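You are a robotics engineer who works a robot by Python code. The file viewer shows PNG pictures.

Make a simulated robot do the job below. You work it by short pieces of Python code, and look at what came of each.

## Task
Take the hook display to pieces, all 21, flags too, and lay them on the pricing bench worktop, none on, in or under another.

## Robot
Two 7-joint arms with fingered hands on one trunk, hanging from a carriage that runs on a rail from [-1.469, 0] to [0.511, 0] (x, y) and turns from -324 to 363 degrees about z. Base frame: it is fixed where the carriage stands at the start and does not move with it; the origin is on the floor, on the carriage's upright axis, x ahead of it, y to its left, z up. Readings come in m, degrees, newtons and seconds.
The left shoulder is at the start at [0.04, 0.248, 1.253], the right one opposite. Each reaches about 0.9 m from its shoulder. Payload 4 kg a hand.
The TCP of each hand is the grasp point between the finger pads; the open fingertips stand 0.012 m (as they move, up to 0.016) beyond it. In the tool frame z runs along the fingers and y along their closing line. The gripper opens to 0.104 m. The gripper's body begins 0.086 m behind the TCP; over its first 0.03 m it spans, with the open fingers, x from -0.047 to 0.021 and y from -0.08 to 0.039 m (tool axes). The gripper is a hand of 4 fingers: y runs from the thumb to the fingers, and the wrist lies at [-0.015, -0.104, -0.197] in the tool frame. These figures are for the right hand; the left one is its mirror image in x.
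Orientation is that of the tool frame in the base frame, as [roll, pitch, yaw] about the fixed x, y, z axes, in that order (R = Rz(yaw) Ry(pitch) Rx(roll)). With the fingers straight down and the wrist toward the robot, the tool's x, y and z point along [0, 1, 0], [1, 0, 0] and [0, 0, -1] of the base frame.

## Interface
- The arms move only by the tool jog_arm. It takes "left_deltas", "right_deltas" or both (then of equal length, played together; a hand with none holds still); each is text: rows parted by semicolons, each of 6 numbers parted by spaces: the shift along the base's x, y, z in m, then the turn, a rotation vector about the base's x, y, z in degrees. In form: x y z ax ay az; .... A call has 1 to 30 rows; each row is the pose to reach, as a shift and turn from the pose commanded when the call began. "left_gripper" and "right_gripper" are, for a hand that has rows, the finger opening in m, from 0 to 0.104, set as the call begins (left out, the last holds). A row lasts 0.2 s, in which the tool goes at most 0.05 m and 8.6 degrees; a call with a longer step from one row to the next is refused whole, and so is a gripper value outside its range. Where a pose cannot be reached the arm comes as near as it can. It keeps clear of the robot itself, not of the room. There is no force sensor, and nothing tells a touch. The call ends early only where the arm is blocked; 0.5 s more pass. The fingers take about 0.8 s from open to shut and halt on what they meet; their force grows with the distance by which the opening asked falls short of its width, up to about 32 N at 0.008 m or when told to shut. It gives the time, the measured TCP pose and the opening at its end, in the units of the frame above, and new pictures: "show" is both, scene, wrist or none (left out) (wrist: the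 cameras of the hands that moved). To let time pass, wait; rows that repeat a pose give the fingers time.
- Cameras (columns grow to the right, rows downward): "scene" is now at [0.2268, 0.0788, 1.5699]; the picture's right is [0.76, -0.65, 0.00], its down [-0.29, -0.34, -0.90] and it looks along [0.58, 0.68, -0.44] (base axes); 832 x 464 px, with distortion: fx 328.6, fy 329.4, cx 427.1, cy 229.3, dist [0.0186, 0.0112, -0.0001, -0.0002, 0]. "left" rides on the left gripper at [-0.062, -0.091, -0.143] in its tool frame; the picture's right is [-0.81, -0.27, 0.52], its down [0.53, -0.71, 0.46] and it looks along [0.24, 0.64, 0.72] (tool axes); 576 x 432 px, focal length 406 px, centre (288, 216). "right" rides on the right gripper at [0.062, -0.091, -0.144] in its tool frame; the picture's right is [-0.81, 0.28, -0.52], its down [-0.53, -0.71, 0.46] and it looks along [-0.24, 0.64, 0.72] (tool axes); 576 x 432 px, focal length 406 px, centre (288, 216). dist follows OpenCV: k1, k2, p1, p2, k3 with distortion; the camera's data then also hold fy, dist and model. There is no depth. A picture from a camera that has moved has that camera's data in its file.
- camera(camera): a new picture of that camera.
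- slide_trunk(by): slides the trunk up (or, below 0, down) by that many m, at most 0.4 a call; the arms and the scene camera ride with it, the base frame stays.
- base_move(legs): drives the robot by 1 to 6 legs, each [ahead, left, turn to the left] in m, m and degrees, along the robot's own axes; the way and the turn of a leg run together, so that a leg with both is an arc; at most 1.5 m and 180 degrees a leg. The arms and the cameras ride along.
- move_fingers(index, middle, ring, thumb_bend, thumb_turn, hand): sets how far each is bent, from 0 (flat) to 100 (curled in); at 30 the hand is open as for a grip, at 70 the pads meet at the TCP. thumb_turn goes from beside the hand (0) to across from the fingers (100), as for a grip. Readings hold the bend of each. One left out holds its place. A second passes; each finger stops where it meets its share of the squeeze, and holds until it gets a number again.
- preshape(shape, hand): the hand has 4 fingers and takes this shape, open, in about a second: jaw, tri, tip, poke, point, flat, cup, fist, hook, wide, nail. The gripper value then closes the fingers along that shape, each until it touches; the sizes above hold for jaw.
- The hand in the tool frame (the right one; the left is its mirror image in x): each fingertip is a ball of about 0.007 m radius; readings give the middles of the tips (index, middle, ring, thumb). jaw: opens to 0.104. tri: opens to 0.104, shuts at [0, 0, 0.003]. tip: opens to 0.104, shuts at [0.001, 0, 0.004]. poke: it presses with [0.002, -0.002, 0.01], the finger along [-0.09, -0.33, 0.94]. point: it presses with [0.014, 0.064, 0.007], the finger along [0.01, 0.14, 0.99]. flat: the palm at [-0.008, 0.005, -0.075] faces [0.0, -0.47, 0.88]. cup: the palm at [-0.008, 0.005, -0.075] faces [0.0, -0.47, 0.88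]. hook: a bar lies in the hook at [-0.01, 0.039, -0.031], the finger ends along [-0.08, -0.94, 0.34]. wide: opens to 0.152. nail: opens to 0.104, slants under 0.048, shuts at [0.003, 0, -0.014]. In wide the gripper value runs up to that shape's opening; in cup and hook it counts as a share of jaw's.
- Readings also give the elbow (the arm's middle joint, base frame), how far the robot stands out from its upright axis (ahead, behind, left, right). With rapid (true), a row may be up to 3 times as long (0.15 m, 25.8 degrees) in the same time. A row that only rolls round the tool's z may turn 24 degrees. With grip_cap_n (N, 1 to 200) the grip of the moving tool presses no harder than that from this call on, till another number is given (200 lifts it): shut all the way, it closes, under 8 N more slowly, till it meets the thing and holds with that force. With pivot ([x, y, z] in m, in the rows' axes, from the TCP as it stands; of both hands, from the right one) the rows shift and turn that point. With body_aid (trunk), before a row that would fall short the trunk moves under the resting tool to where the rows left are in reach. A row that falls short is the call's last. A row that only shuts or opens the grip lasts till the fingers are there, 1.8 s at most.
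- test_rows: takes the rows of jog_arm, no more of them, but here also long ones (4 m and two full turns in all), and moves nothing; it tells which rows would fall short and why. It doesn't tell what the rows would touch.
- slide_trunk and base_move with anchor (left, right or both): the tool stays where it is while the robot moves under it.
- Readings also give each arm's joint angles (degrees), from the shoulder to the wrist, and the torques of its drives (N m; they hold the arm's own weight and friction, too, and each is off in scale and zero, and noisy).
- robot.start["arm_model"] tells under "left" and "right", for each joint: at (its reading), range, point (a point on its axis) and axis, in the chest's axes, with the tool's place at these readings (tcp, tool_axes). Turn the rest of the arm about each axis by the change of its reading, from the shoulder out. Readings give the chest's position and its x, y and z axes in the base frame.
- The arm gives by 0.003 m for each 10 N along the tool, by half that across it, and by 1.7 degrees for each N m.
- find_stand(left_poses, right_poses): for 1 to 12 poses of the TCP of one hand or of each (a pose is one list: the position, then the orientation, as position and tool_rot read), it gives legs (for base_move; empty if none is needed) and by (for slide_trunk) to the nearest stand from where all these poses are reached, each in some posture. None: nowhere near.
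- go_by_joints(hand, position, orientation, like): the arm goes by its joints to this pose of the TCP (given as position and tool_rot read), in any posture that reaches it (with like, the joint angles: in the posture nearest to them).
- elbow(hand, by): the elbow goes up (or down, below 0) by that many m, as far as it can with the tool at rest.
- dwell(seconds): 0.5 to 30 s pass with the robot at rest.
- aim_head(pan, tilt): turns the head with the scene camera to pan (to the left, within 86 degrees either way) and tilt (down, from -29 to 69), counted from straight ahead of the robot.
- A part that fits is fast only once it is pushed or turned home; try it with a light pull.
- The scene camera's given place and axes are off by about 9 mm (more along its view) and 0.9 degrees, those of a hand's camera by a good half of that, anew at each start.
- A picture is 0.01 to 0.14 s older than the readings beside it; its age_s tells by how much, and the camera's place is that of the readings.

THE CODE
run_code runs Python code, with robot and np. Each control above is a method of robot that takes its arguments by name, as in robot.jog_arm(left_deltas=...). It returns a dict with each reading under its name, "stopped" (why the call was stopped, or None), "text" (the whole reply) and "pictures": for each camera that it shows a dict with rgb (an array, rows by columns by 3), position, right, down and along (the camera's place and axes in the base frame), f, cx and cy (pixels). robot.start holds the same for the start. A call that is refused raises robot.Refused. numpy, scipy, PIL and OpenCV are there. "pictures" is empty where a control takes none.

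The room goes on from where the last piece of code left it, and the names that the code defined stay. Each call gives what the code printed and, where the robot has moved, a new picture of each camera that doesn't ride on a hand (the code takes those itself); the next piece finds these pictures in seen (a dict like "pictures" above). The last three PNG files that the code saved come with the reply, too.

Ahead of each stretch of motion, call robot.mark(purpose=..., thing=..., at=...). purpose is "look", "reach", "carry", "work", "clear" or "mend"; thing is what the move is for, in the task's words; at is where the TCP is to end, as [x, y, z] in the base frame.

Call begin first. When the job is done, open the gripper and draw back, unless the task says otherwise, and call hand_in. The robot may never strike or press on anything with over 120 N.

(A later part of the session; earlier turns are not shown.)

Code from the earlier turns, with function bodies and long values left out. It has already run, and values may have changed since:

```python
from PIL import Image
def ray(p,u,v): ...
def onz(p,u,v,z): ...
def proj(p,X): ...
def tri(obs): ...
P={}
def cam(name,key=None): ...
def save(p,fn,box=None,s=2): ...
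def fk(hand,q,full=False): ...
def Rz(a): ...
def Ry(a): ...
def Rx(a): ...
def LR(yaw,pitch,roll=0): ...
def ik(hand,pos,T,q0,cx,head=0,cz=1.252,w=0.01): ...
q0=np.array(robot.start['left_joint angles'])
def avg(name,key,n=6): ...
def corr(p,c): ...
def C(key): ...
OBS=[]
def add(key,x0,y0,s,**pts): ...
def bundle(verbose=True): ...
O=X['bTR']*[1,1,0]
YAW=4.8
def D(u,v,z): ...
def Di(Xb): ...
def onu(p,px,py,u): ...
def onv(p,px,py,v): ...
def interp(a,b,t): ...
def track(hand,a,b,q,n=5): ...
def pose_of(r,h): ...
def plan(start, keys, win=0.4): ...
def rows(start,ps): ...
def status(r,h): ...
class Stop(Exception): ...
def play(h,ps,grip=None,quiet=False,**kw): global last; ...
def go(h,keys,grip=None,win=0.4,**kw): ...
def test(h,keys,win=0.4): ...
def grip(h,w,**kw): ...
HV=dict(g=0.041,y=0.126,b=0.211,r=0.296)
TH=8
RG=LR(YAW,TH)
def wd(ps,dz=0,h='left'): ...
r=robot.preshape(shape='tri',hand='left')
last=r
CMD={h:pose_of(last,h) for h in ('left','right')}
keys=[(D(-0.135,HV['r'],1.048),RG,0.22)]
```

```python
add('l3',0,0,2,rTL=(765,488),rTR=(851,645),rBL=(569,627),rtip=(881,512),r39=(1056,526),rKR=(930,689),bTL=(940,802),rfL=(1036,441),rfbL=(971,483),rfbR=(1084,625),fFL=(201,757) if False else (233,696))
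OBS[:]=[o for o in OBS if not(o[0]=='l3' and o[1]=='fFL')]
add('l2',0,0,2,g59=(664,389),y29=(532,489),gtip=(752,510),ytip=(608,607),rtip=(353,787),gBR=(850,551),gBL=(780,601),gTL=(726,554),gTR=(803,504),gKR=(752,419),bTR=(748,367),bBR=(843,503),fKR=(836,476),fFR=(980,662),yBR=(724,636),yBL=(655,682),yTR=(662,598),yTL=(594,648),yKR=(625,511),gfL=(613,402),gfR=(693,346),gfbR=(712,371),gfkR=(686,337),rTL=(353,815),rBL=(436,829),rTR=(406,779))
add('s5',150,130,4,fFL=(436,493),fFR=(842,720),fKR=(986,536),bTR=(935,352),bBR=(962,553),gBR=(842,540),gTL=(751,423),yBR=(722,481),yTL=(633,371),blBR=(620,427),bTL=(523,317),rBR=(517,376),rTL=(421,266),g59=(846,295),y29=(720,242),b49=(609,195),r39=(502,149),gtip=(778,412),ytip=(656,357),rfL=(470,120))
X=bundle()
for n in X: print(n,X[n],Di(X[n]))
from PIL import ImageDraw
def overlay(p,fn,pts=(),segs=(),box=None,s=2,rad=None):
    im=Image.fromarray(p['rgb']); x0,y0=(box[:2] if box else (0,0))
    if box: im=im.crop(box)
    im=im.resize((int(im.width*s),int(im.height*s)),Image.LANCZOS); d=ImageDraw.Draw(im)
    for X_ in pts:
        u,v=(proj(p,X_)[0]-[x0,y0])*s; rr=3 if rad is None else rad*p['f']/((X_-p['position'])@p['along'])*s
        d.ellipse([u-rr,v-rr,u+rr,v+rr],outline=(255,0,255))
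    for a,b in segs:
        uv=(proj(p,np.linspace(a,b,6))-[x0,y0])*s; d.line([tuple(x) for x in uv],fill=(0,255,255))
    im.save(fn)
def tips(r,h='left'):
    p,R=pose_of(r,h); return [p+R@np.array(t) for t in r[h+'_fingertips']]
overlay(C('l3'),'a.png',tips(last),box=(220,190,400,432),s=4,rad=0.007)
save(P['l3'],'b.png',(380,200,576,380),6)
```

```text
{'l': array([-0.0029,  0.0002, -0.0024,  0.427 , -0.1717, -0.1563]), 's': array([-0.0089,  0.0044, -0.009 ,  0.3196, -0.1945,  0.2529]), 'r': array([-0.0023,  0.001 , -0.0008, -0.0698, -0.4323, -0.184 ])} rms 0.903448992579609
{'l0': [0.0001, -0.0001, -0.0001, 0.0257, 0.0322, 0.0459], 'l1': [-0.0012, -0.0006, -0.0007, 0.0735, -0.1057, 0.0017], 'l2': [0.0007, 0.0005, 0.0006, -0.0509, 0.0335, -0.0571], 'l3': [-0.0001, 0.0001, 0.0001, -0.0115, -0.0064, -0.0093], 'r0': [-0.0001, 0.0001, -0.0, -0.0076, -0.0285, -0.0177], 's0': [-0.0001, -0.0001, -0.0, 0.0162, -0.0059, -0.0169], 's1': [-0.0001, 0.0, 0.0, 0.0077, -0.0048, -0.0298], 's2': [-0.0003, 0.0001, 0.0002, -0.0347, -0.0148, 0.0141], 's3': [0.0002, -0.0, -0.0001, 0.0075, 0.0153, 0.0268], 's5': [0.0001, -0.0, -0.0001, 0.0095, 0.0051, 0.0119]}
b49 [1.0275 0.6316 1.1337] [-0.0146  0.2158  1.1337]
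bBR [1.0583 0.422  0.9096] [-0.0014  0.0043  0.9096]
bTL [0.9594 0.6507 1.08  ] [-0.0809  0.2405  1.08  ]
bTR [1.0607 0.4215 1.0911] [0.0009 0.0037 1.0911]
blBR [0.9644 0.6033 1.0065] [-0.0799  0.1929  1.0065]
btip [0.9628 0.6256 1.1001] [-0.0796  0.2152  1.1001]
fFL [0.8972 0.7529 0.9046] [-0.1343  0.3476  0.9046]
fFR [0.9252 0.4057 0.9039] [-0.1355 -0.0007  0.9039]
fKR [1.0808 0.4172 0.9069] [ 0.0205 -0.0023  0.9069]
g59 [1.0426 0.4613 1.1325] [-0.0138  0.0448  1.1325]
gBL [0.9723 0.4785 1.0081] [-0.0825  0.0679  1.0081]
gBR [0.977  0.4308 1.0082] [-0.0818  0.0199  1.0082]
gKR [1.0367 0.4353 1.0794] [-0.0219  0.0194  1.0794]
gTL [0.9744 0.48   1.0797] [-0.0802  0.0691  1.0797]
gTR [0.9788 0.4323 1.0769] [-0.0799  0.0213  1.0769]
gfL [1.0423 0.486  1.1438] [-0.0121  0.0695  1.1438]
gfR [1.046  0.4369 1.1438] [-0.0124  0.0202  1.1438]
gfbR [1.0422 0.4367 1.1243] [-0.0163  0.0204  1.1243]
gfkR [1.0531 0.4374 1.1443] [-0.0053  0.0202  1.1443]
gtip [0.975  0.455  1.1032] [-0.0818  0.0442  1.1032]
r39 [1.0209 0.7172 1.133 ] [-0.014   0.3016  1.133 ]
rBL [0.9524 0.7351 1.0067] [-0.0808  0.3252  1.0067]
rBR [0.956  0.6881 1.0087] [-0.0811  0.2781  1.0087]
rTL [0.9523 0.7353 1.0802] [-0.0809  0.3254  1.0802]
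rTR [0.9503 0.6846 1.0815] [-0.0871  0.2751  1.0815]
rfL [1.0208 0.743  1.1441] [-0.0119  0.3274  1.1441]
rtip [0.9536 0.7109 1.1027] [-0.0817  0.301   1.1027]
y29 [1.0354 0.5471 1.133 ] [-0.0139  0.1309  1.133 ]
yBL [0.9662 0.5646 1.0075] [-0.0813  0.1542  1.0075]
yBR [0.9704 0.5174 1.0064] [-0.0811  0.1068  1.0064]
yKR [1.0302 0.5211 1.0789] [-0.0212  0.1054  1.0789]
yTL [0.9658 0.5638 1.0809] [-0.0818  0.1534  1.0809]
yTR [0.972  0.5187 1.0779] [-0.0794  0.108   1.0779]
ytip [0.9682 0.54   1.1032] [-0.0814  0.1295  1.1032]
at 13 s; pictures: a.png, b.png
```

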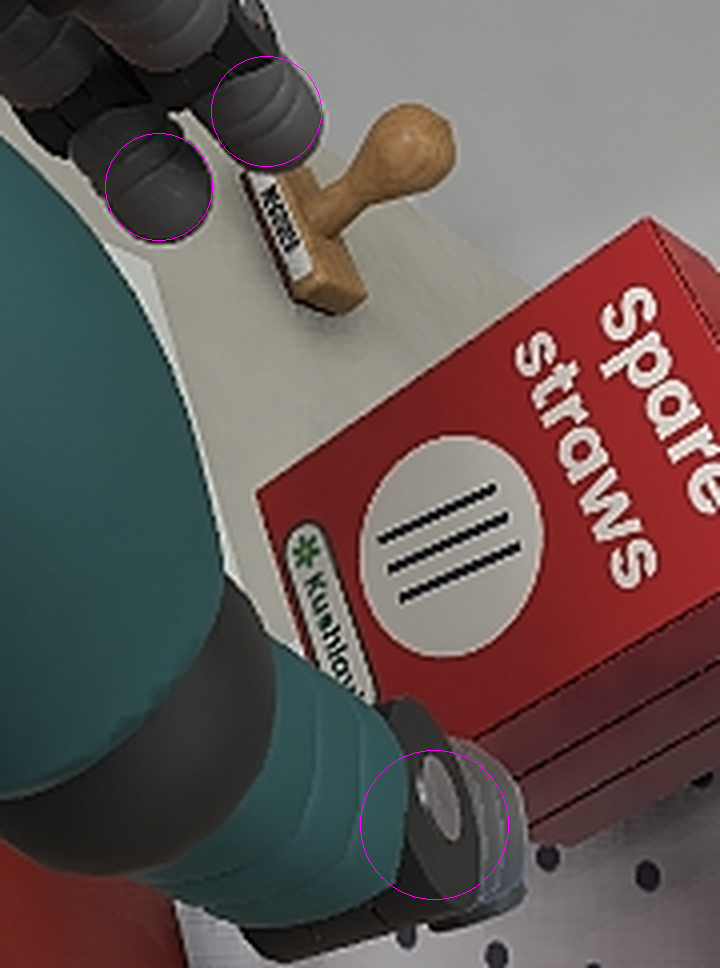

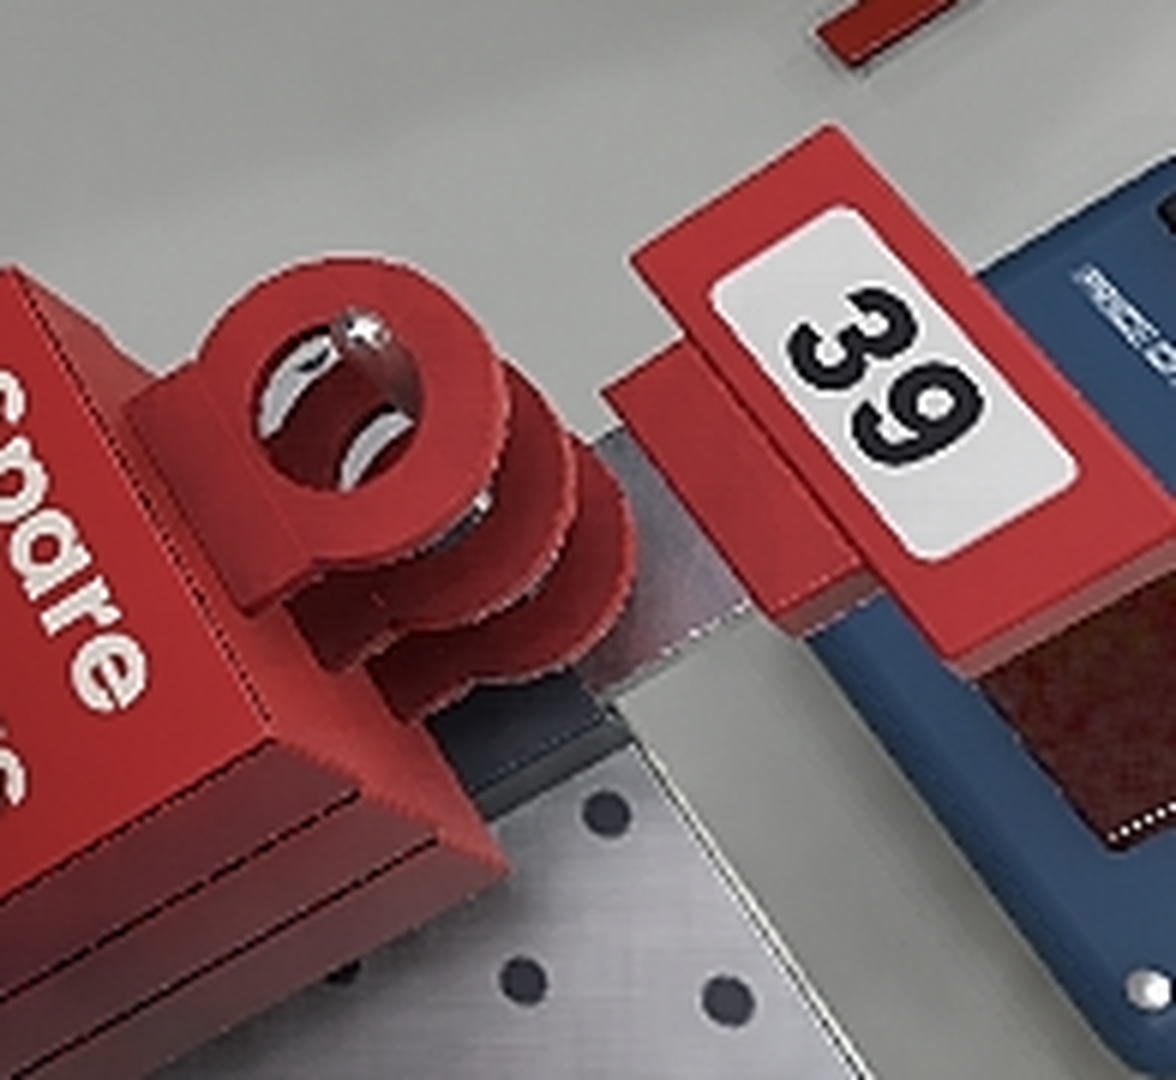

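```python
def resid(th=1.5):
    out=[]
    for o in OBS:
        if o[1] in X:
            e=proj(C(o[0]),X[o[1]])[0]-o[2:]
            if np.linalg.norm(e)>th: out.append((o[0],o[1],e.round(1).tolist()))
    return out
print(resid(2.0))
bad={(k,n) for k,n,e in resid(2.5)}
OBS[:]=[o for o in OBS if (o[0],o[1]) not in bad and o[1] not in('rTR','yTL')]
X=bundle()
for n in ('gtip','ytip','btip','rtip','g59','y29','b49','r39','rTL','rBL','gBR','gTL','fFR','fFL','bBR','bTR'): print(n,Di(X[n]))
p=C('l3'); cc=lambda a,b:(380+a/6,200+b/6)
vr=Di(X['rTL'])[1]-0.049
print('TR',onu(p,*cc(272,737),Di(X['rTL'])[0]))
for a in ((272,737),(357,795),(437,842),(508,872)): print(onv(p,*cc(*a),vr))
for a in ((250,410),(340,490),(425,405),(335,322),(360,257),(505,400),(200,355)): print('ring',onu(p,*cc(*a),-0.0725))
for a in ((832,123),(630,260),(950,663),(600,390),(783,615)): print('flag',onu(p,*cc(*a),-0.0135))
print(onv(p,*cc(950,663),0.276),onv(p,*cc(970,682),0.276))
for k in ('l1','l2'):
    print(k)
print(onv(C('s2'),700/5,280+208/5,0.0445),onv(C('s2'),552/5,280+402/5,0.0445))
```

```text
[('l1', 'gTL', [-2.0, -0.8]), ('l1', 'gTR', [-3.3, -0.5]), ('l1', 'gBR', [-2.0, -1.0]), ('l1', 'gKR', [-1.9, -1.7]), ('l1', 'gtip', [-1.8, -1.0]), ('l1', 'gfL', [-2.3, -2.1]), ('l1', 'gfR', [-2.2, -1.4]), ('l1', 'gfbR', [-2.3, -1.6]), ('l1', 'gfkR', [-2.3, -1.3]), ('l1', 'bTR', [-2.2, -1.6]), ('l1', 'bBR', [-1.9, -1.5]), ('l1', 'g59', [-1.9, -1.4]), ('l1', 'yTR', [-4.0, -0.7]), ('l1', 'yKR', [-2.0, -1.3]), ('l1', 'fFR', [-1.6, -1.6]), ('l1', 'yBR', [-2.0, -0.7]), ('l1', 'yBL', [-2.0, -0.6]), ('l1', 'rtip', [-2.3, -1.6]), ('l1', 'rTL', [-2.4, -0.4]), ('l1', 'rBR', [-2.3, -0.8]), ('l1', 'rBL', [-2.4, -0.6]), ('l2', 'ytip', [1.5, 1.5]), ('l2', 'rtip', [2.2, 1.1]), ('l2', 'gTR', [3.1, -0.9]), ('l2', 'yTR',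 [2.5, 0.3]), ('l2', 'gfL', [0.9, 2.8]), ('l2', 'rTR', [8.0, 0.4])]
{'l': array([-0.0032,  0.0007, -0.0024,  0.4664, -0.1506, -0.1351]), 's': array([-0.0096,  0.0037, -0.009 ,  0.2731, -0.1524,  0.234 ]), 'r': array([-0.0023,  0.001 , -0.0008, -0.0702, -0.4407, -0.1855])} rms 0.6074380109356906
{'l0': [0.0001, -0.0, -0.0001, 0.0063, 0.0305, 0.0416], 'l1': [-0.0006, -0.0005, -0.0005, 0.0689, -0.1566, -0.0135], 'l2': [0.0005, 0.0005, 0.0004, -0.0392, 0.0503, -0.0359], 'l3': [-0.0001, 0.0001, 0.0, 0.0015, -0.0048, -0.0049], 'r0': [-0.0001, 0.0001, -0.0, -0.0076, -0.0287, -0.0178], 's0': [-0.0001, -0.0001, 0.0, 0.0173, -0.0141, -0.0136], 's1': [-0.0001, -0.0, 0.0, 0.0121, -0.0097, -0.0291], 's2': [-0.0002, 0.0001, 0.0002, -0.0308, -0.0132, 0.0076], 's3': [0.0002, -0.0, -0.0002, 0.0028, 0.0205, 0.0298], 's5': [0.0001, 0.0, -0.0001, 0.0045, 0.0126, 0.0114]}
gtip [-0.0817  0.0445  1.1031]
ytip [-0.0811  0.1299  1.103 ]
btip [-0.0792  0.2155  1.0998]
rtip [-0.0808  0.3012  1.1022]
g59 [-0.0137  0.0451  1.1323]
y29 [-0.0135  0.1313  1.1329]
b49 [-0.0146  0.2159  1.1336]
r39 [-0.0139  0.3016  1.1328]
rTL [-0.0806  0.3256  1.0798]
rBL [-0.0805  0.3255  1.0061]
gBR [-0.0818  0.0201  1.0081]
gTL [-0.0801  0.0694  1.0795]
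fFR [-0.1354 -0.0005  0.9037]
fFL [-0.1343  0.3476  0.9043]
bBR [-0.0013  0.0045  0.9094]
bTR [0.0011 0.0035 1.0925]
TR [-0.0806  0.2772  1.0794]
[-0.0821  0.2766  1.0798]
[-0.0612  0.2766  1.0786]
[-0.0402  0.2766  1.0779]
[-0.0221  0.2766  1.0785]
ring [-0.0725  0.3053  1.0899]
ring [-0.0725  0.2949  1.0928]
ring [-0.0725  0.2972  1.1024]
ring [-0.0725  0.3079  1.1   ]
ring [-0.0725  0.3117  1.1048]
ring [-0.0725  0.2939  1.1079]
ring [-0.0725  0.3123  1.0887]
flag [-0.0135  0.3264  1.1443]
flag [-0.0135  0.3256  1.1209]
flag [-0.0135  0.2765  1.1212]
flag [-0.0135  0.3154  1.1107]
flag [-0.0135  0.2873  1.112 ]
[-0.0153  0.276   1.1212] [-0.0069  0.276   1.1214]
l1
l2
[-0.0161  0.0445  1.1002] [-0.0814  0.0445  1.103 ]
at 13 s; pictures: none, as the robot has not moved
```

```python
HV=dict(g=0.0447,y=0.1302,b=0.2157,r=0.3012)
CMD['left']=(CMD['left'][0]+[0.0006,0.0012,-0.0003],CMD['left'][1])
UF=[-0.081,-0.061,-0.041]; ZP=1.044
tg=D(UF[0]+0.005,HV['r'],ZP)
robot.mark(purpose='reach',thing='front red pack',at=tg.tolist())
go('left',[(D(-0.11,HV['r'],ZP+0.001),RG,0.12),(tg,RG,0.10)])
avg('left','l4',2)
r=grip('left',0.0,grip_cap_n=10); print(r['left_fingertips'],r['left_bend'])
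avg('left','l5',2)
save(P['l4'],'a.png',(200,130,576,432),3);save(P['l5'],'b.png',(200,130,576,432),3)
```

```text
left t 13.9 pos [0.959  0.71   1.0444] err [-0.2 -1.6  0.4] [ 0.2 -0.1 -0.2] w 0.0738 q [6.0, 5.0, 56.0, 94.0, 36.0, -23.0, 47.0] elb [0.57 0.3  1.02] chest z 1.3324  
left t 15.6 pos [0.9588 0.7096 1.0441] err [-0.4 -2.   0.1] [ 0.2 -0.1 -0.2] w 0.0445 q [6.0, 5.0, 56.0, 94.0, 36.0, -23.0, 47.0] elb [0.57 0.3  1.02] chest z 1.3324  
[[-0.008, 0.028, 0.0041], [0.0084, 0.0254, 0.0039], [0.0251, -0.0077, -0.0577], [-0.0003, -0.034, 0.0032]] [54.0, 55.0, 96.0, 51.0, 100.0]
at 16 s; pictures: scene, a.png, b.png
```

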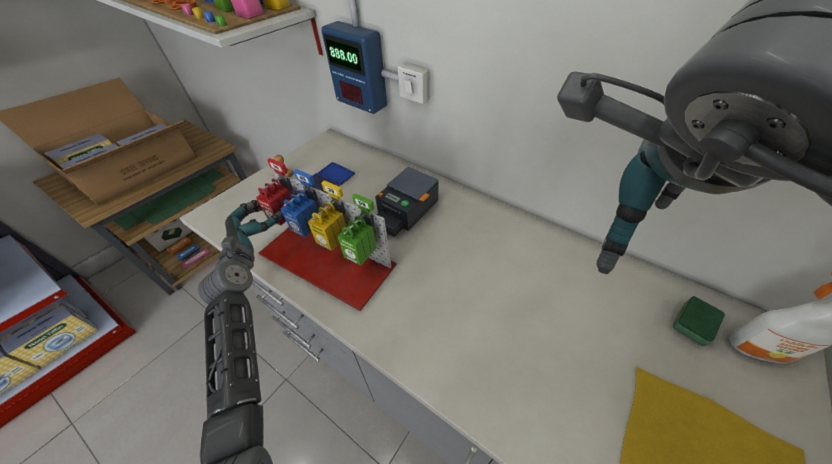

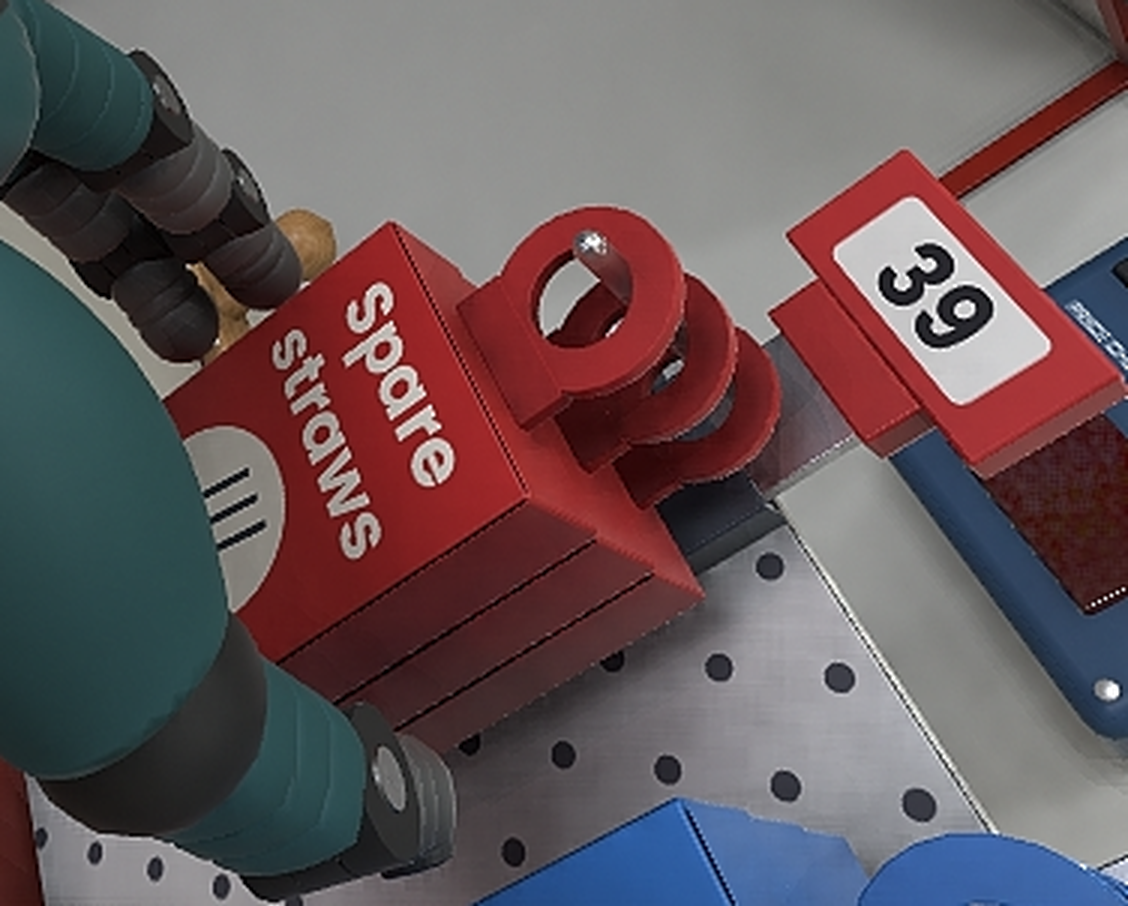

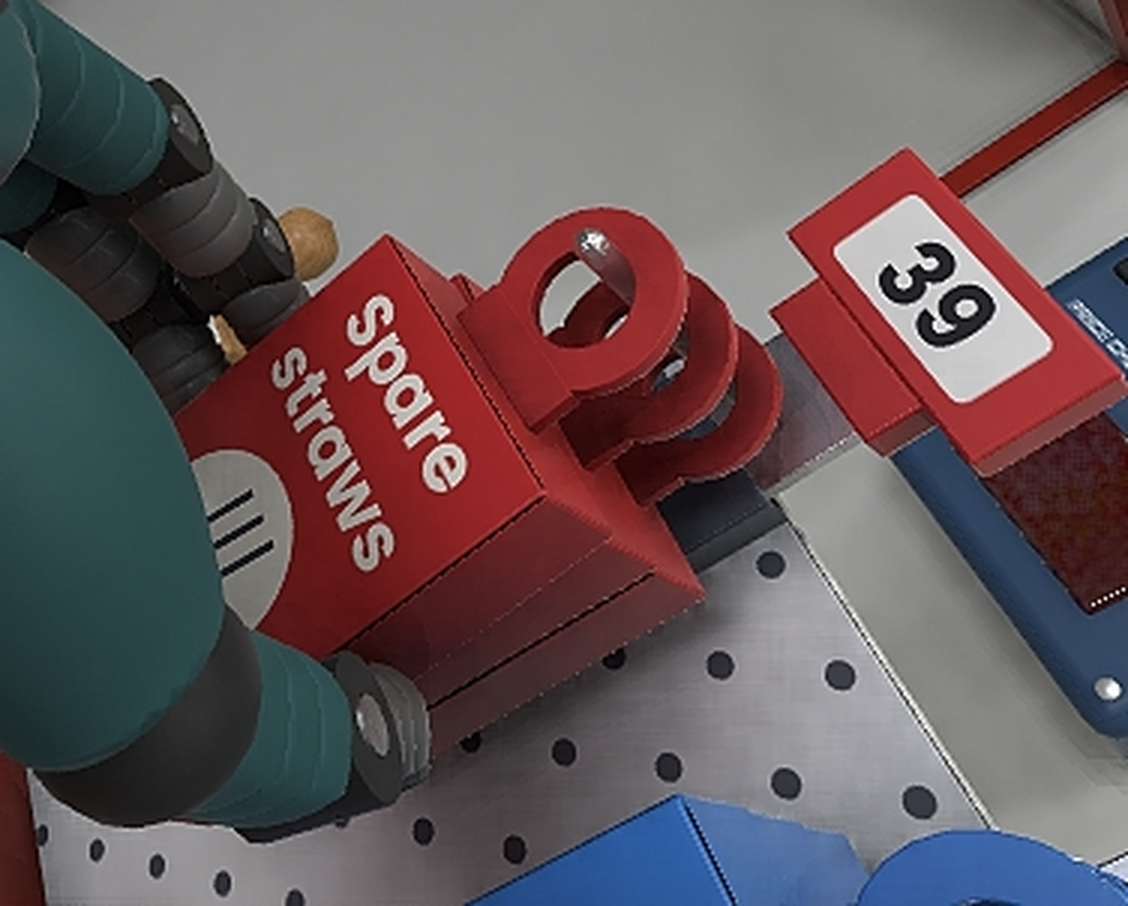

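```python
print('bench corner',tri([(C('l3'),179/2,169/2),(C('s5'),150+118/4,130+353/4),(C('s0'),390,253),(C('s1'),17,274)]))
ZT=0.9005
CMD['left']=(CMD['left'][0]-[0.0006,0.0012,-0.0003],CMD['left'][1])
def hand_sph(w=0.048,h='left'):
    y=w/2+0.007
    S=[(-.009,y,.004,.0075),(.009,y,.004,.0075),(-.009,y+.008,-.018,.009),(.009,y+.008,-.018,.009),(-.009,y*.6+.033,-.045,.012),(.009,y*.6+.033,-.045,.012),(.01,.02,-.085,.03),(.028,.02,-.03,.013),(.027,-.007,-.052,.009),
       (0,-y,.003,.0075),(0,-y-.004,-.02,.01),(0,-y*.6-.025,-.05,.014),(0,-.04,-.09,.025),(.013,-.02,-.105,.036),(.013,-.055,-.135,.04),(.015,-.104,-.197,.06),(-.062,-.091,-.143,.028)]
    S=np.array(S)
    if h=='right': S[:,0]*=-1
    return S
def pack_pts(th):
    g=np.array([[u,v,z] for u in(-.005,.015) for v in(-.027,.021) for z in(-.037,.036)]+[[.005,0,.066],[.005,.013,.053],[.005,-.013,.053]])
    return np.c_[g@LR(0,th),np.zeros(len(g))]
LEFT={c:3 for c in 'gybr'}; FLAG={c:True for c in 'gybr'}; HOOK={c:True for c in 'gybr'}; LAID=[]
def boxes(skip=None):
    B=[('foot',(-.136,-.002,.9),(.021,.348,.905)),('board',(-.008,.003,.9),(.006,.344,1.093))]
    for c,v in HV.items():
        if c==skip: continue
        if LEFT[c]: B.append((c+'packs',(-.021-.02*LEFT[c],v-.024,1.006),(-.02,v+.024,1.08))); B.append((c+'rings',(-.014-.02*LEFT[c],v-.014,1.08),(-.02,v+.014,1.111)))
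        if HOOK[c]: B.append((c+'rod',(-.084,v-.002,1.097),(-.01,v+.002,1.105))); B.append((c+'plate',(-.012,v-.012,1.05),(-.008,v+.012,1.125)))
        if FLAG[c]: B.append((c+'flag',(-.015,v-.025,1.11),(-.005,v+.025,1.145)))
    return B
def bd(Q,lo,hi): return np.linalg.norm(np.maximum(np.maximum(np.array(lo)-Q,Q-np.array(hi)),0),axis=1)
def clear(ps,S,skip=None,start=None):
    if start is not None: ps=[start]+list(ps)
    ps2=[interp(ps[i],ps[i+1],t) for i in range(len(ps)-1) for t in(.5,1)]
    best={}
    for i,(p,R) in enumerate(ps2):
        W=p+S[:,:3]@R.T; Q=(W-O)@Rz(YAW)
        ds=[(n,bd(Q,lo,hi)) for n,lo,hi in boxes(skip)]+[(n,bd(W,lo,hi)) for n,lo,hi in LAID+[('printer',(1.15,.455,.9),(1.36,.6,.99))]]
        for n,d in ds:
            d=d-S[:,3]; j=d.argmin()
            if n not in best or d[j]<best[n][0]: best[n]=(round(float(d[j])*1000),i//2,int(j))
    return sorted([(v,n) for n,v in best.items()])[:4]
PX=dict(r=1.16,b=1.075,y=0.99,g=0.905); PY=[0.345,0.23,0.115]
RP=LR(-90,90+TH)
def carry_keys(c,k,start):
    s=Di(start[0]); tgt=np.array([PX[c],PY[k],ZT+0.015])
    a=D(s[0]-0.002,s[1],s[2]+0.0045); b=D(-0.105,s[1],s[2]+0.006); b2=D(-0.13,s[1],s[2]+0.006)
    up=tgt+[0,0,0.06]
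    keys=[(a,RG,0.025),(b,RG,0.09),(b2,RG,0.15)]
    vmid=-0.05
    f={'r':0.55,'b':0.45,'y':0.33,'g':0.2}[c]
    keys.append((D(-0.15 if c!='g' else -0.135,vmid,1.035),interp((up,RG),(up,RP),f)[1],0.23))
    keys+=[(up,RP,0.23),(tgt+[0,0,0.015],RP,0.15),(tgt,RP,0.05)]
    return keys
ks=carry_keys('r',0,CMD['left']); ps=plan(CMD['left'],ks,0.3)
print(len(ps),wd(ps,0.08)); print(clear(ps,np.r_[hand_sph(),pack_pts(TH)],'r',CMD['left']))
print(np.array([Di(p) for p,R in ps[:6]]))
test('left',ks,0.3)
```

```text
bench corner (array([0.8495, 1.0654, 0.8995]), [0.0006, 0.0015, 0.0028, 0.0026])
24 [0.51 0.5  0.49 0.48 0.46 0.43 0.41 0.39 0.36 0.34 0.32 0.3  0.3  0.32 0.36 0.39 0.43 0.48 0.52 0.56 0.58 0.58 0.59 0.59]
[((30, 23, 15), 'board'), ((44, 23, 15), 'gflag'), ((51, 23, 15), 'gpacks'), ((56, 23, 15), 'grings')]
[[-0.0774  0.3001  1.0458]
 [-0.084   0.3001  1.0487]
 [-0.1003  0.3001  1.0499]
 [-0.1216  0.2958  1.0501]
 [-0.1318  0.2678  1.0489]
 [-0.1341  0.2276  1.0471]]
24 rows every row is in reach
left fingertips at the last pose, as now bent (base frame): [[1.188, 0.337, 0.91], [1.186, 0.355, 0.913], [1.154, 0.362, 0.975], [1.126, 0.346, 0.912]]
at 16 s; pictures: scene
```

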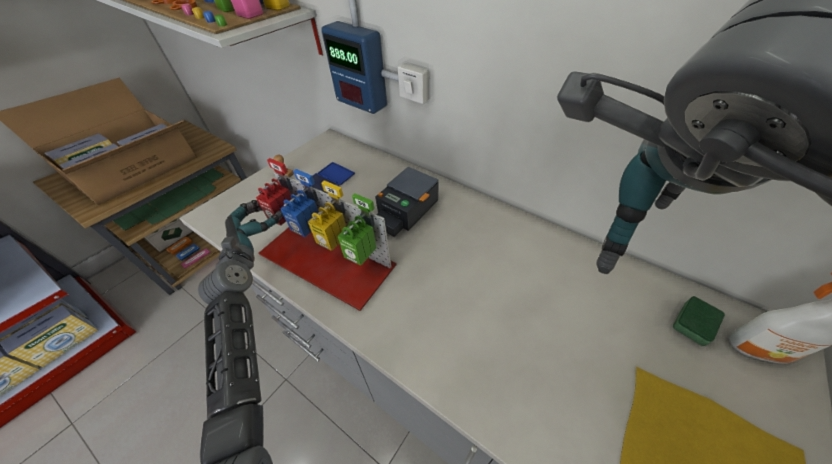

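```python
PY=[0.31,0.197,0.084]
ks=carry_keys('r',0,CMD['left']); ps=plan(CMD['left'],ks,0.3)
print(clear(ps,np.r_[hand_sph(),pack_pts(TH)],'r',CMD['left']))
robot.mark(purpose='carry',thing='front red pack',at=ks[-1][0].tolist())
r=play('left',ps); LEFT['r']-=1
print(r['left_fingertips'])
save(avg('left','l6',2),'a.png'); avg('scene','s6',2); save(P['s6'],'b.png',(300,130,560,340),4)
```

```text
[((64, 23, 15), 'board'), ((79, 23, 15), 'gflag'), ((84, 23, 15), 'gpacks'), ((87, 23, 21), 'foot')]
left t 20.9 pos [1.1607 0.3097 0.9159] err [ 0.7 -0.3  0.4] [-0.1  0.1 -0.1] w 0.0411 q [33.0, 23.0, -23.0, 72.0, 16.0, -63.0, 14.0] elb [0.71 0.36 1.1 ] chest z 1.3323  
[[-0.0087, 0.0264, 0.0043], [0.0082, 0.025, 0.004], [0.0249, -0.0043, -0.0661], [-0.0012, -0.0339, 0.0024]]
at 21 s; pictures: scene, a.png, b.png
```

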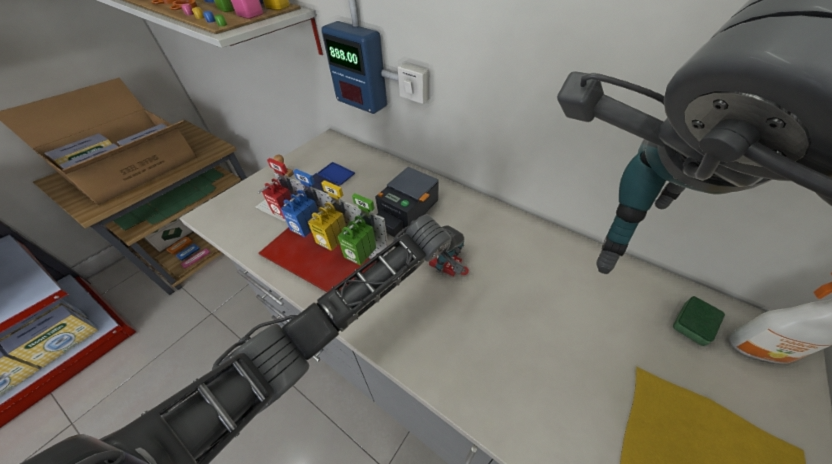

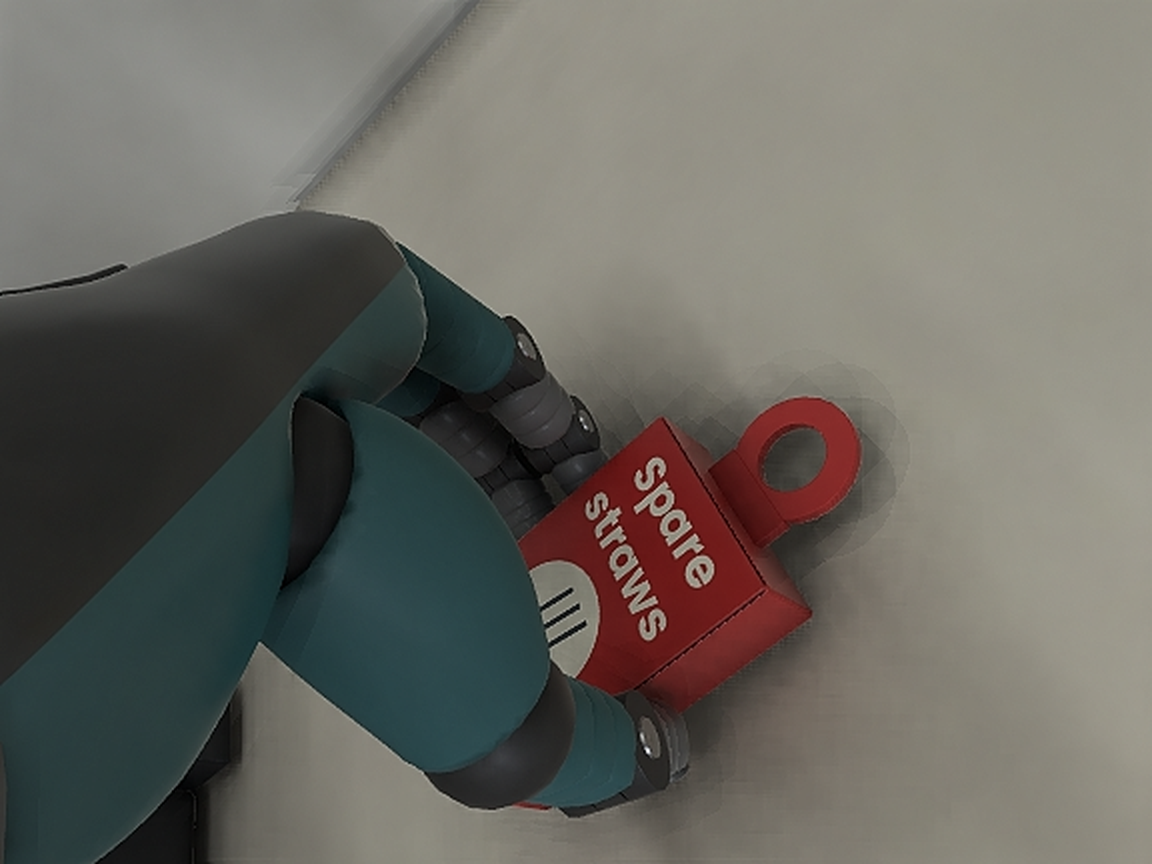

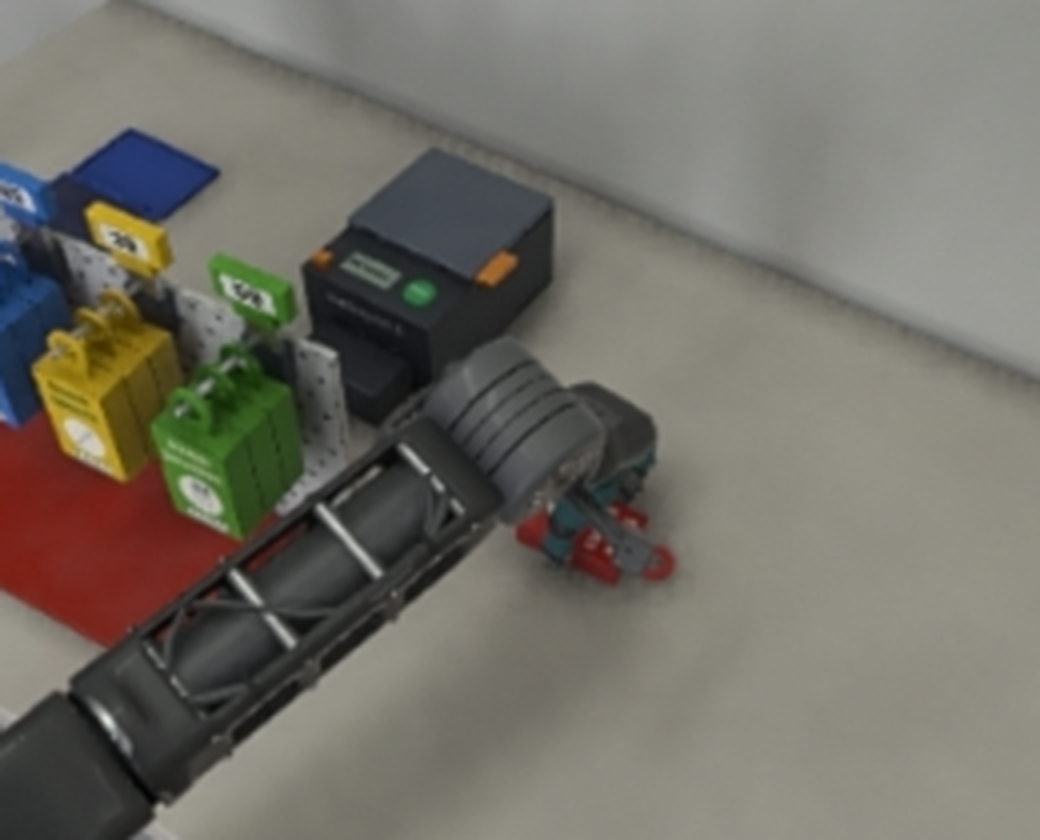

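```python
def laid_box(name,x,y,lo=(-.028,-.068),hi=(.022,.038),h=.021): LAID.append((name,(x+lo[0],y+lo[1],.9),(x+hi[0],y+hi[1],.9+h)))
VOFF=0.002
def reach_keys(c,k,start,tg=None,R=None):
    R=RG if R is None else R
    if tg is None: tg=D(UF[k]+0.005,HV[c]+VOFF,ZP)
    t=Di(tg); up=start[0]+[0,0,0.06]
    f={'r':0.55,'b':0.45,'y':0.33,'g':0.2}[c]
    keys=[(start[0]+[0,0,0.02],start[1],0.10),(up,start[1],0.2),
          (D(-0.145 if c!='g' else -0.13,-0.05,t[2]-0.005),interp((up,R),(up,start[1]),f)[1],0.23),
          (D(-0.128,t[1],t[2]),R,0.23),(D(t[0]-0.02,t[1],t[2]),R,0.13),(tg,R,0.08)]
    return keys
robot.mark(purpose='clear',thing='front red pack',at=CMD['left'][0].tolist())
r=grip('left',0.070); print(r['left_fingertips'])
avg('left','l7',2); laid_box('r0',PX['r'],PY[0])
ks=reach_keys('b',0,CMD['left']); ps=plan(CMD['left'],ks,0.3)
print(len(ps),wd(ps,0.08),clear(ps,hand_sph(0.072),None,CMD['left']))
test('left',ks,0.3)
im=Image.fromarray(np.concatenate([P['l6']['rgb'][180:420,240:460],P['l7']['rgb'][180:420,240:460]],1)); im.resize((im.width*3,im.height*3),Image.LANCZOS).save('a.png')
```

```text
left t 22.1 pos [1.1608 0.3096 0.9158] err [ 0.8 -0.4  0.3] [-0.1  0.1 -0.1] w 0.0715 q [33.0, 23.0, -24.0, 72.0, 16.0, -63.0, 14.0] elb [0.71 0.36 1.1 ] chest z 1.3323  
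[[-0.0096, 0.0412, 0.0042], [0.0081, 0.0419, 0.0046], [0.0254, -0.0075, -0.0559], [0.0003, -0.0433, 0.0036]]
22 [0.58 0.57 0.56 0.52 0.48 0.45 0.41 0.38 0.35 0.33 0.31 0.3  0.32 0.33 0.35 0.37 0.39 0.42 0.43 0.45 0.46 0.46] [((10, 21, 9), 'bpacks'), ((12, 21, 0), 'rpacks'), ((12, 21, 10), 'ypacks'), ((34, 21, 0), 'brings')]
22 rows every row is in reach
left fingertips at the last pose, as now bent (base frame): [[0.968, 0.671, 1.052], [0.966, 0.671, 1.035], [0.909, 0.617, 1.027], [0.973, 0.586, 1.043]]
at 22 s; pictures: scene, a.png
```

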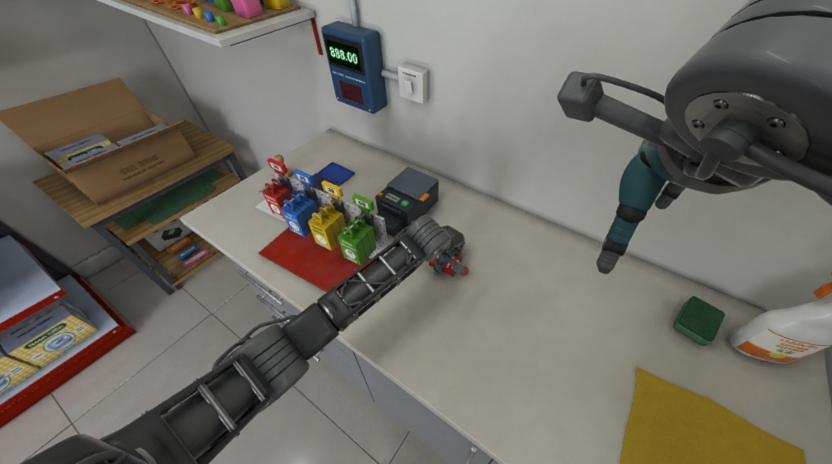

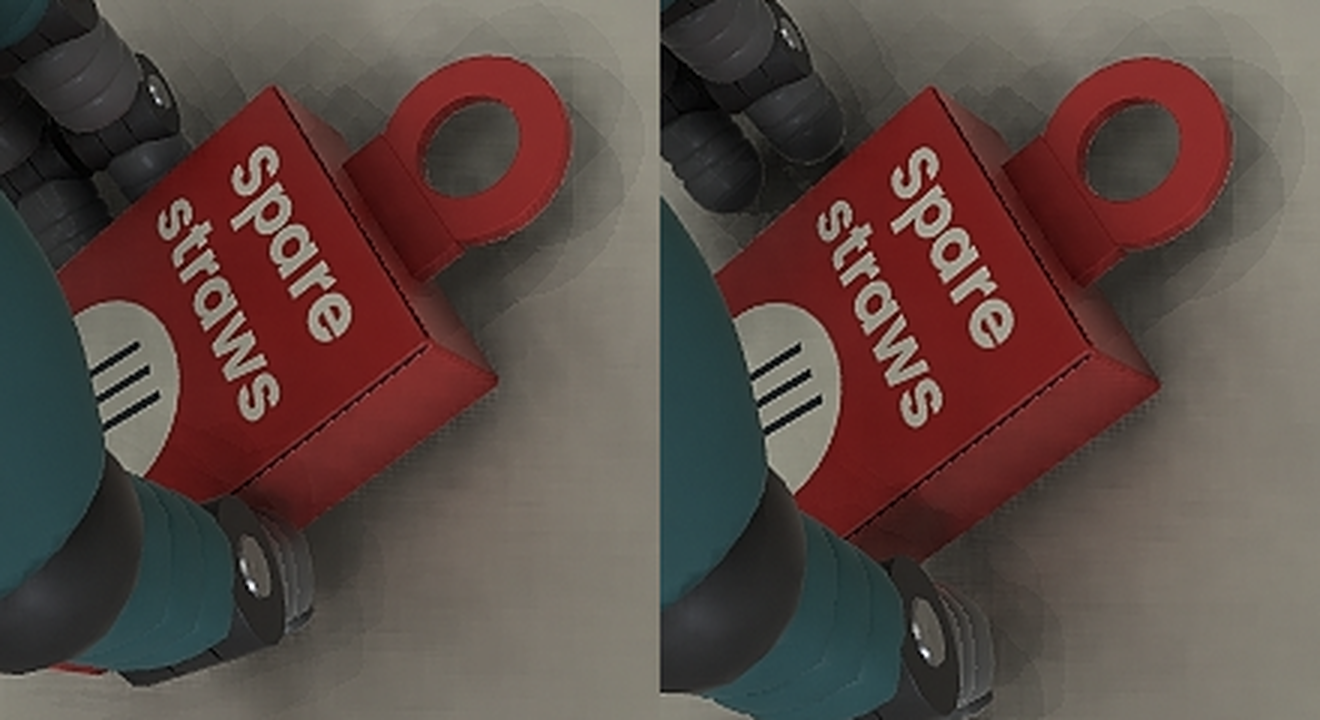

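```python
def boxsegs(lo,hi,f=None):
    f=f or (lambda q:D(*q)); S=[]
    for a in range(3):
        b,c=[i for i in range(3) if i!=a]
        for vb in(lo[b],hi[b]):
            for vc in(lo[c],hi[c]):
                p1=[0]*3;p1[a]=lo[a];p1[b]=vb;p1[c]=vc;p2=list(p1);p2[a]=hi[a];S.append((f(p1),f(p2)))
    return S
def packsegs(c,k): return boxsegs((UF[k],HV[c]-.024,1.007),(UF[k]+.0195,HV[c]+.024,1.079))
robot.mark(purpose='reach',thing='front blue pack',at=ks[-1][0].tolist())
r=play('left',ps)
avg('left','l8',2); overlay(C('l8'),'a.png',tips(last),packsegs('b',0),box=(200,130,576,432),s=3,rad=0.007)
r=grip('left',0.0,grip_cap_n=10); print(r['left_fingertips'])
avg('left','l9',2); overlay(C('l9'),'b.png',(),packsegs('b',0),box=(200,130,576,432),s=3)
```

```text
left t 27.0 pos [0.9666 0.6279 1.0438] err [ 0.4 -0.4 -0.2] [ 0.1  0.  -0. ] w 0.0717 q [-9.0, 6.0, 38.0, 105.0, -11.0, -20.0, 107.0] elb [0.5  0.3  1.01] chest z 1.3323  
left t 28.5 pos [0.9666 0.6277 1.0437] err [ 0.4 -0.6 -0.3] [ 0.1  0.1 -0. ] w 0.044 q [-9.0, 6.0, 38.0, 105.0, -11.0, -20.0, 107.0] elb [0.5  0.3  1.01] chest z 1.3323  
[[-0.0083, 0.0268, 0.0044], [0.0089, 0.0272, 0.0045], [0.0244, -0.007, -0.0571], [0.0002, -0.0327, 0.0036]]
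at 28 s; pictures: scene, a.png, b.png
```

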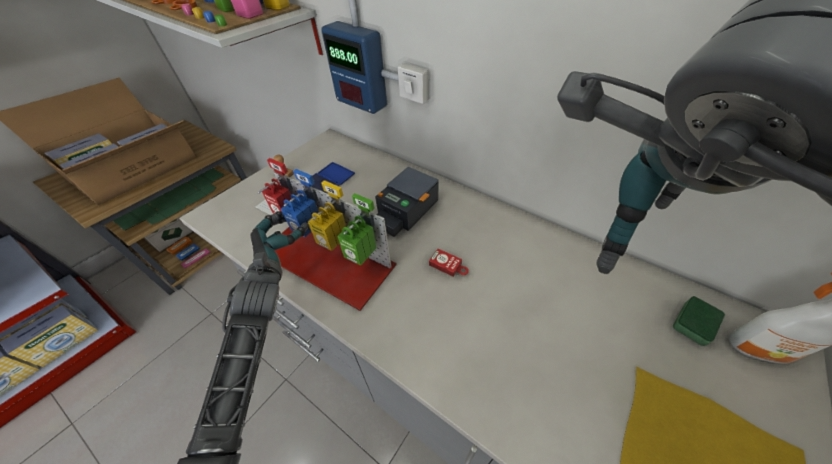

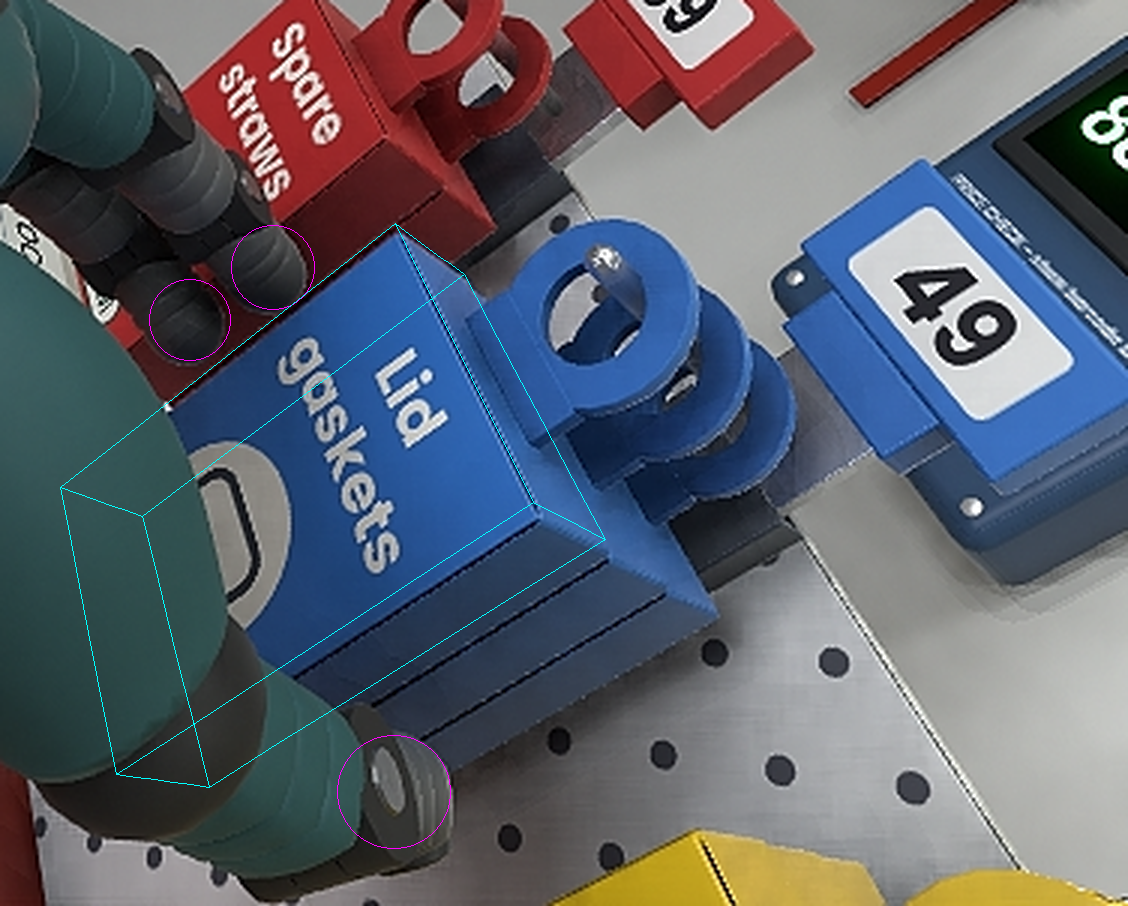

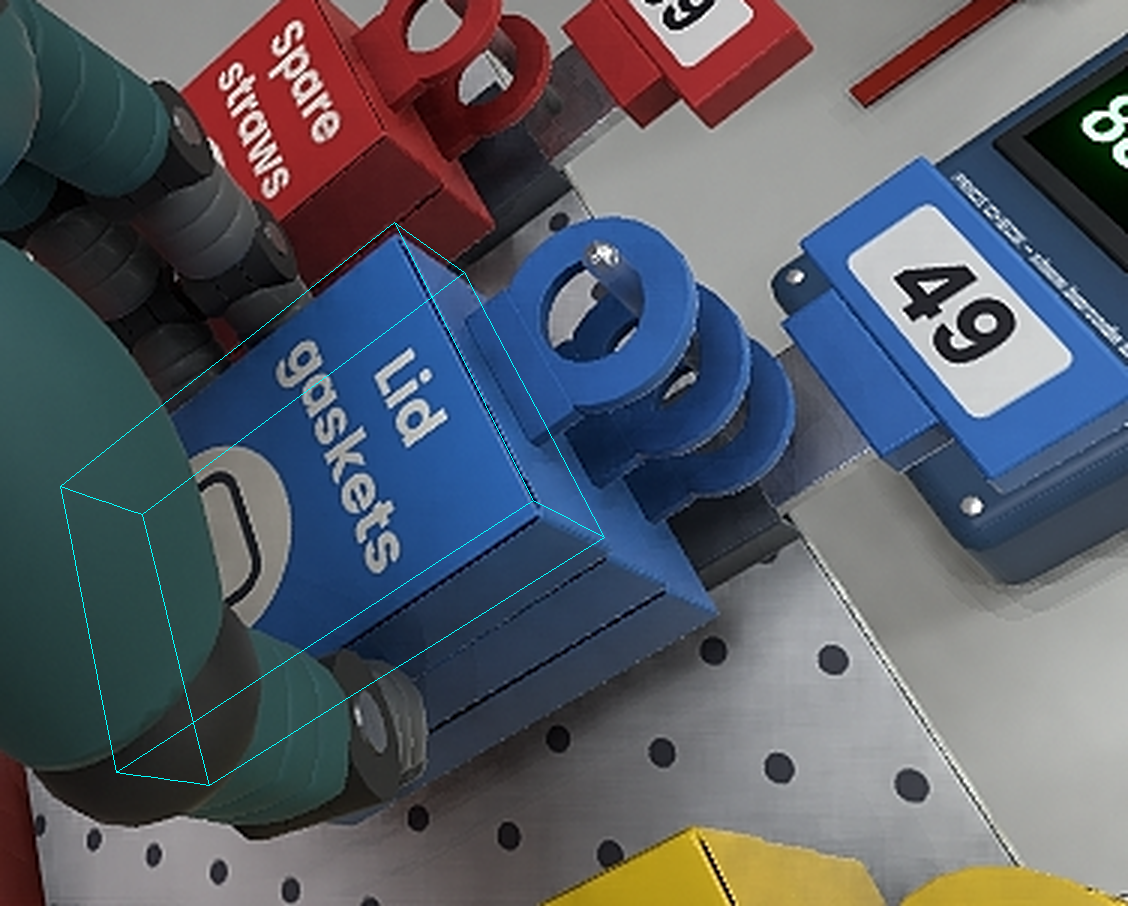

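```python
CN=dict(r='red',b='blue',y='yellow',g='green'); KN=['front','middle','last']
def check(ps,h='left'):
    t=robot.test_rows(**{h+'_deltas':rows(CMD[h],ps[:30])})['text']
    if 'every row is in reach' not in t: print(t); raise Stop()
def put_pack(c,k):
    ks=carry_keys(c,k,CMD['left']); ps=plan(CMD['left'],ks,0.3)
    cl=clear(ps,np.r_[hand_sph(),pack_pts(TH)],c,CMD['left']); print('carry',c,k,len(ps),wd(ps,0.08).min(),cl[:3])
    if cl[0][0][0]<5: raise Stop()
    check(ps)
    robot.mark(purpose='carry',thing=f'{KN[k]} {CN[c]} pack',at=ks[-1][0].tolist())
    r=play('left',ps); LEFT[c]-=1
    avg('left',f'lp{c}{k}',1)
    ft=np.array(r['left_fingertips'])
    if not 0.05<(ft[0,1]+ft[1,1])/2-ft[3,1]<0.068: print('grip?',ft); raise Stop()
    robot.mark(purpose='clear',thing=f'{KN[k]} {CN[c]} pack',at=ks[-1][0].tolist())
    grip('left',0.070,quiet=True); laid_box(c+str(k),PX[c],PY[k]); avg('left',f'lo{c}{k}',1)
def get_pack(c,k):
    ks=reach_keys(c,k,CMD['left']); ps=plan(CMD['left'],ks,0.3)
    cl=clear(ps,hand_sph(0.072),None,CMD['left']); print('reach',c,k,len(ps),wd(ps,0.08).min(),cl[:3])
    if cl[0][0][0]<4: raise Stop()
    check(ps)
    robot.mark(purpose='reach',thing=f'{KN[k]} {CN[c]} pack',at=ks[-1][0].tolist())
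    play('left',ps); avg('left',f'la{c}{k}',1)
    r=grip('left',0.0,grip_cap_n=10,quiet=True); ft=np.array(r['left_fingertips']); print(ft[[0,1,3],1]); avg('left',f'lg{c}{k}',1)
    overlay(C(f'lg{c}{k}'),'a.png',(),packsegs(c,k),box=(200,130,576,432),s=2.5)
    if not 0.055<(ft[0,1]+ft[1,1])/2-ft[3,1]<0.066: raise Stop()
def pair(k1,k2,fn,box=(240,180,460,420),s=2):
    im=Image.fromarray(np.concatenate([P[k]['rgb'][box[1]:box[3],box[0]:box[2]] for k in(k1,k2)],1)); im.resize((im.width*s,im.height*s),Image.LANCZOS).save(fn)
put_pack('b',0); get_pack('y',0); pair('lpb0','lob0','b.png')
```

```text
carry b 0 24 0.3 [((12, 23, 2), 'r0'), ((68, 23, 21), 'foot'), ((73, 23, 17), 'board')]
left t 33.8 pos [1.0757 0.3106 0.9163] err [0.7 0.6 0.8] [ 0.   0.1 -0.2] w 0.0417 q [24.0, 40.0, -33.0, 94.0, 21.0, -65.0, 30.0] elb [0.65 0.44 1.11] chest z 1.3329  
reach y 0 22 0.31 [((10, 21, 9), 'ypacks'), ((12, 21, 0), 'bpacks'), ((12, 21, 10), 'gpacks')]
left t 40.1 pos [0.9748 0.5433 1.0445] err [1.5 0.2 0.5] [ 0.3 -0.1 -0. ] w 0.072 q [-18.0, 12.0, 22.0, 114.0, -43.0, -32.0, 145.0] elb [0.45 0.32 1.03] chest z 1.3326  
[ 0.0287  0.028  -0.0343]
at 42 s; pictures: scene, a.png, b.png
```

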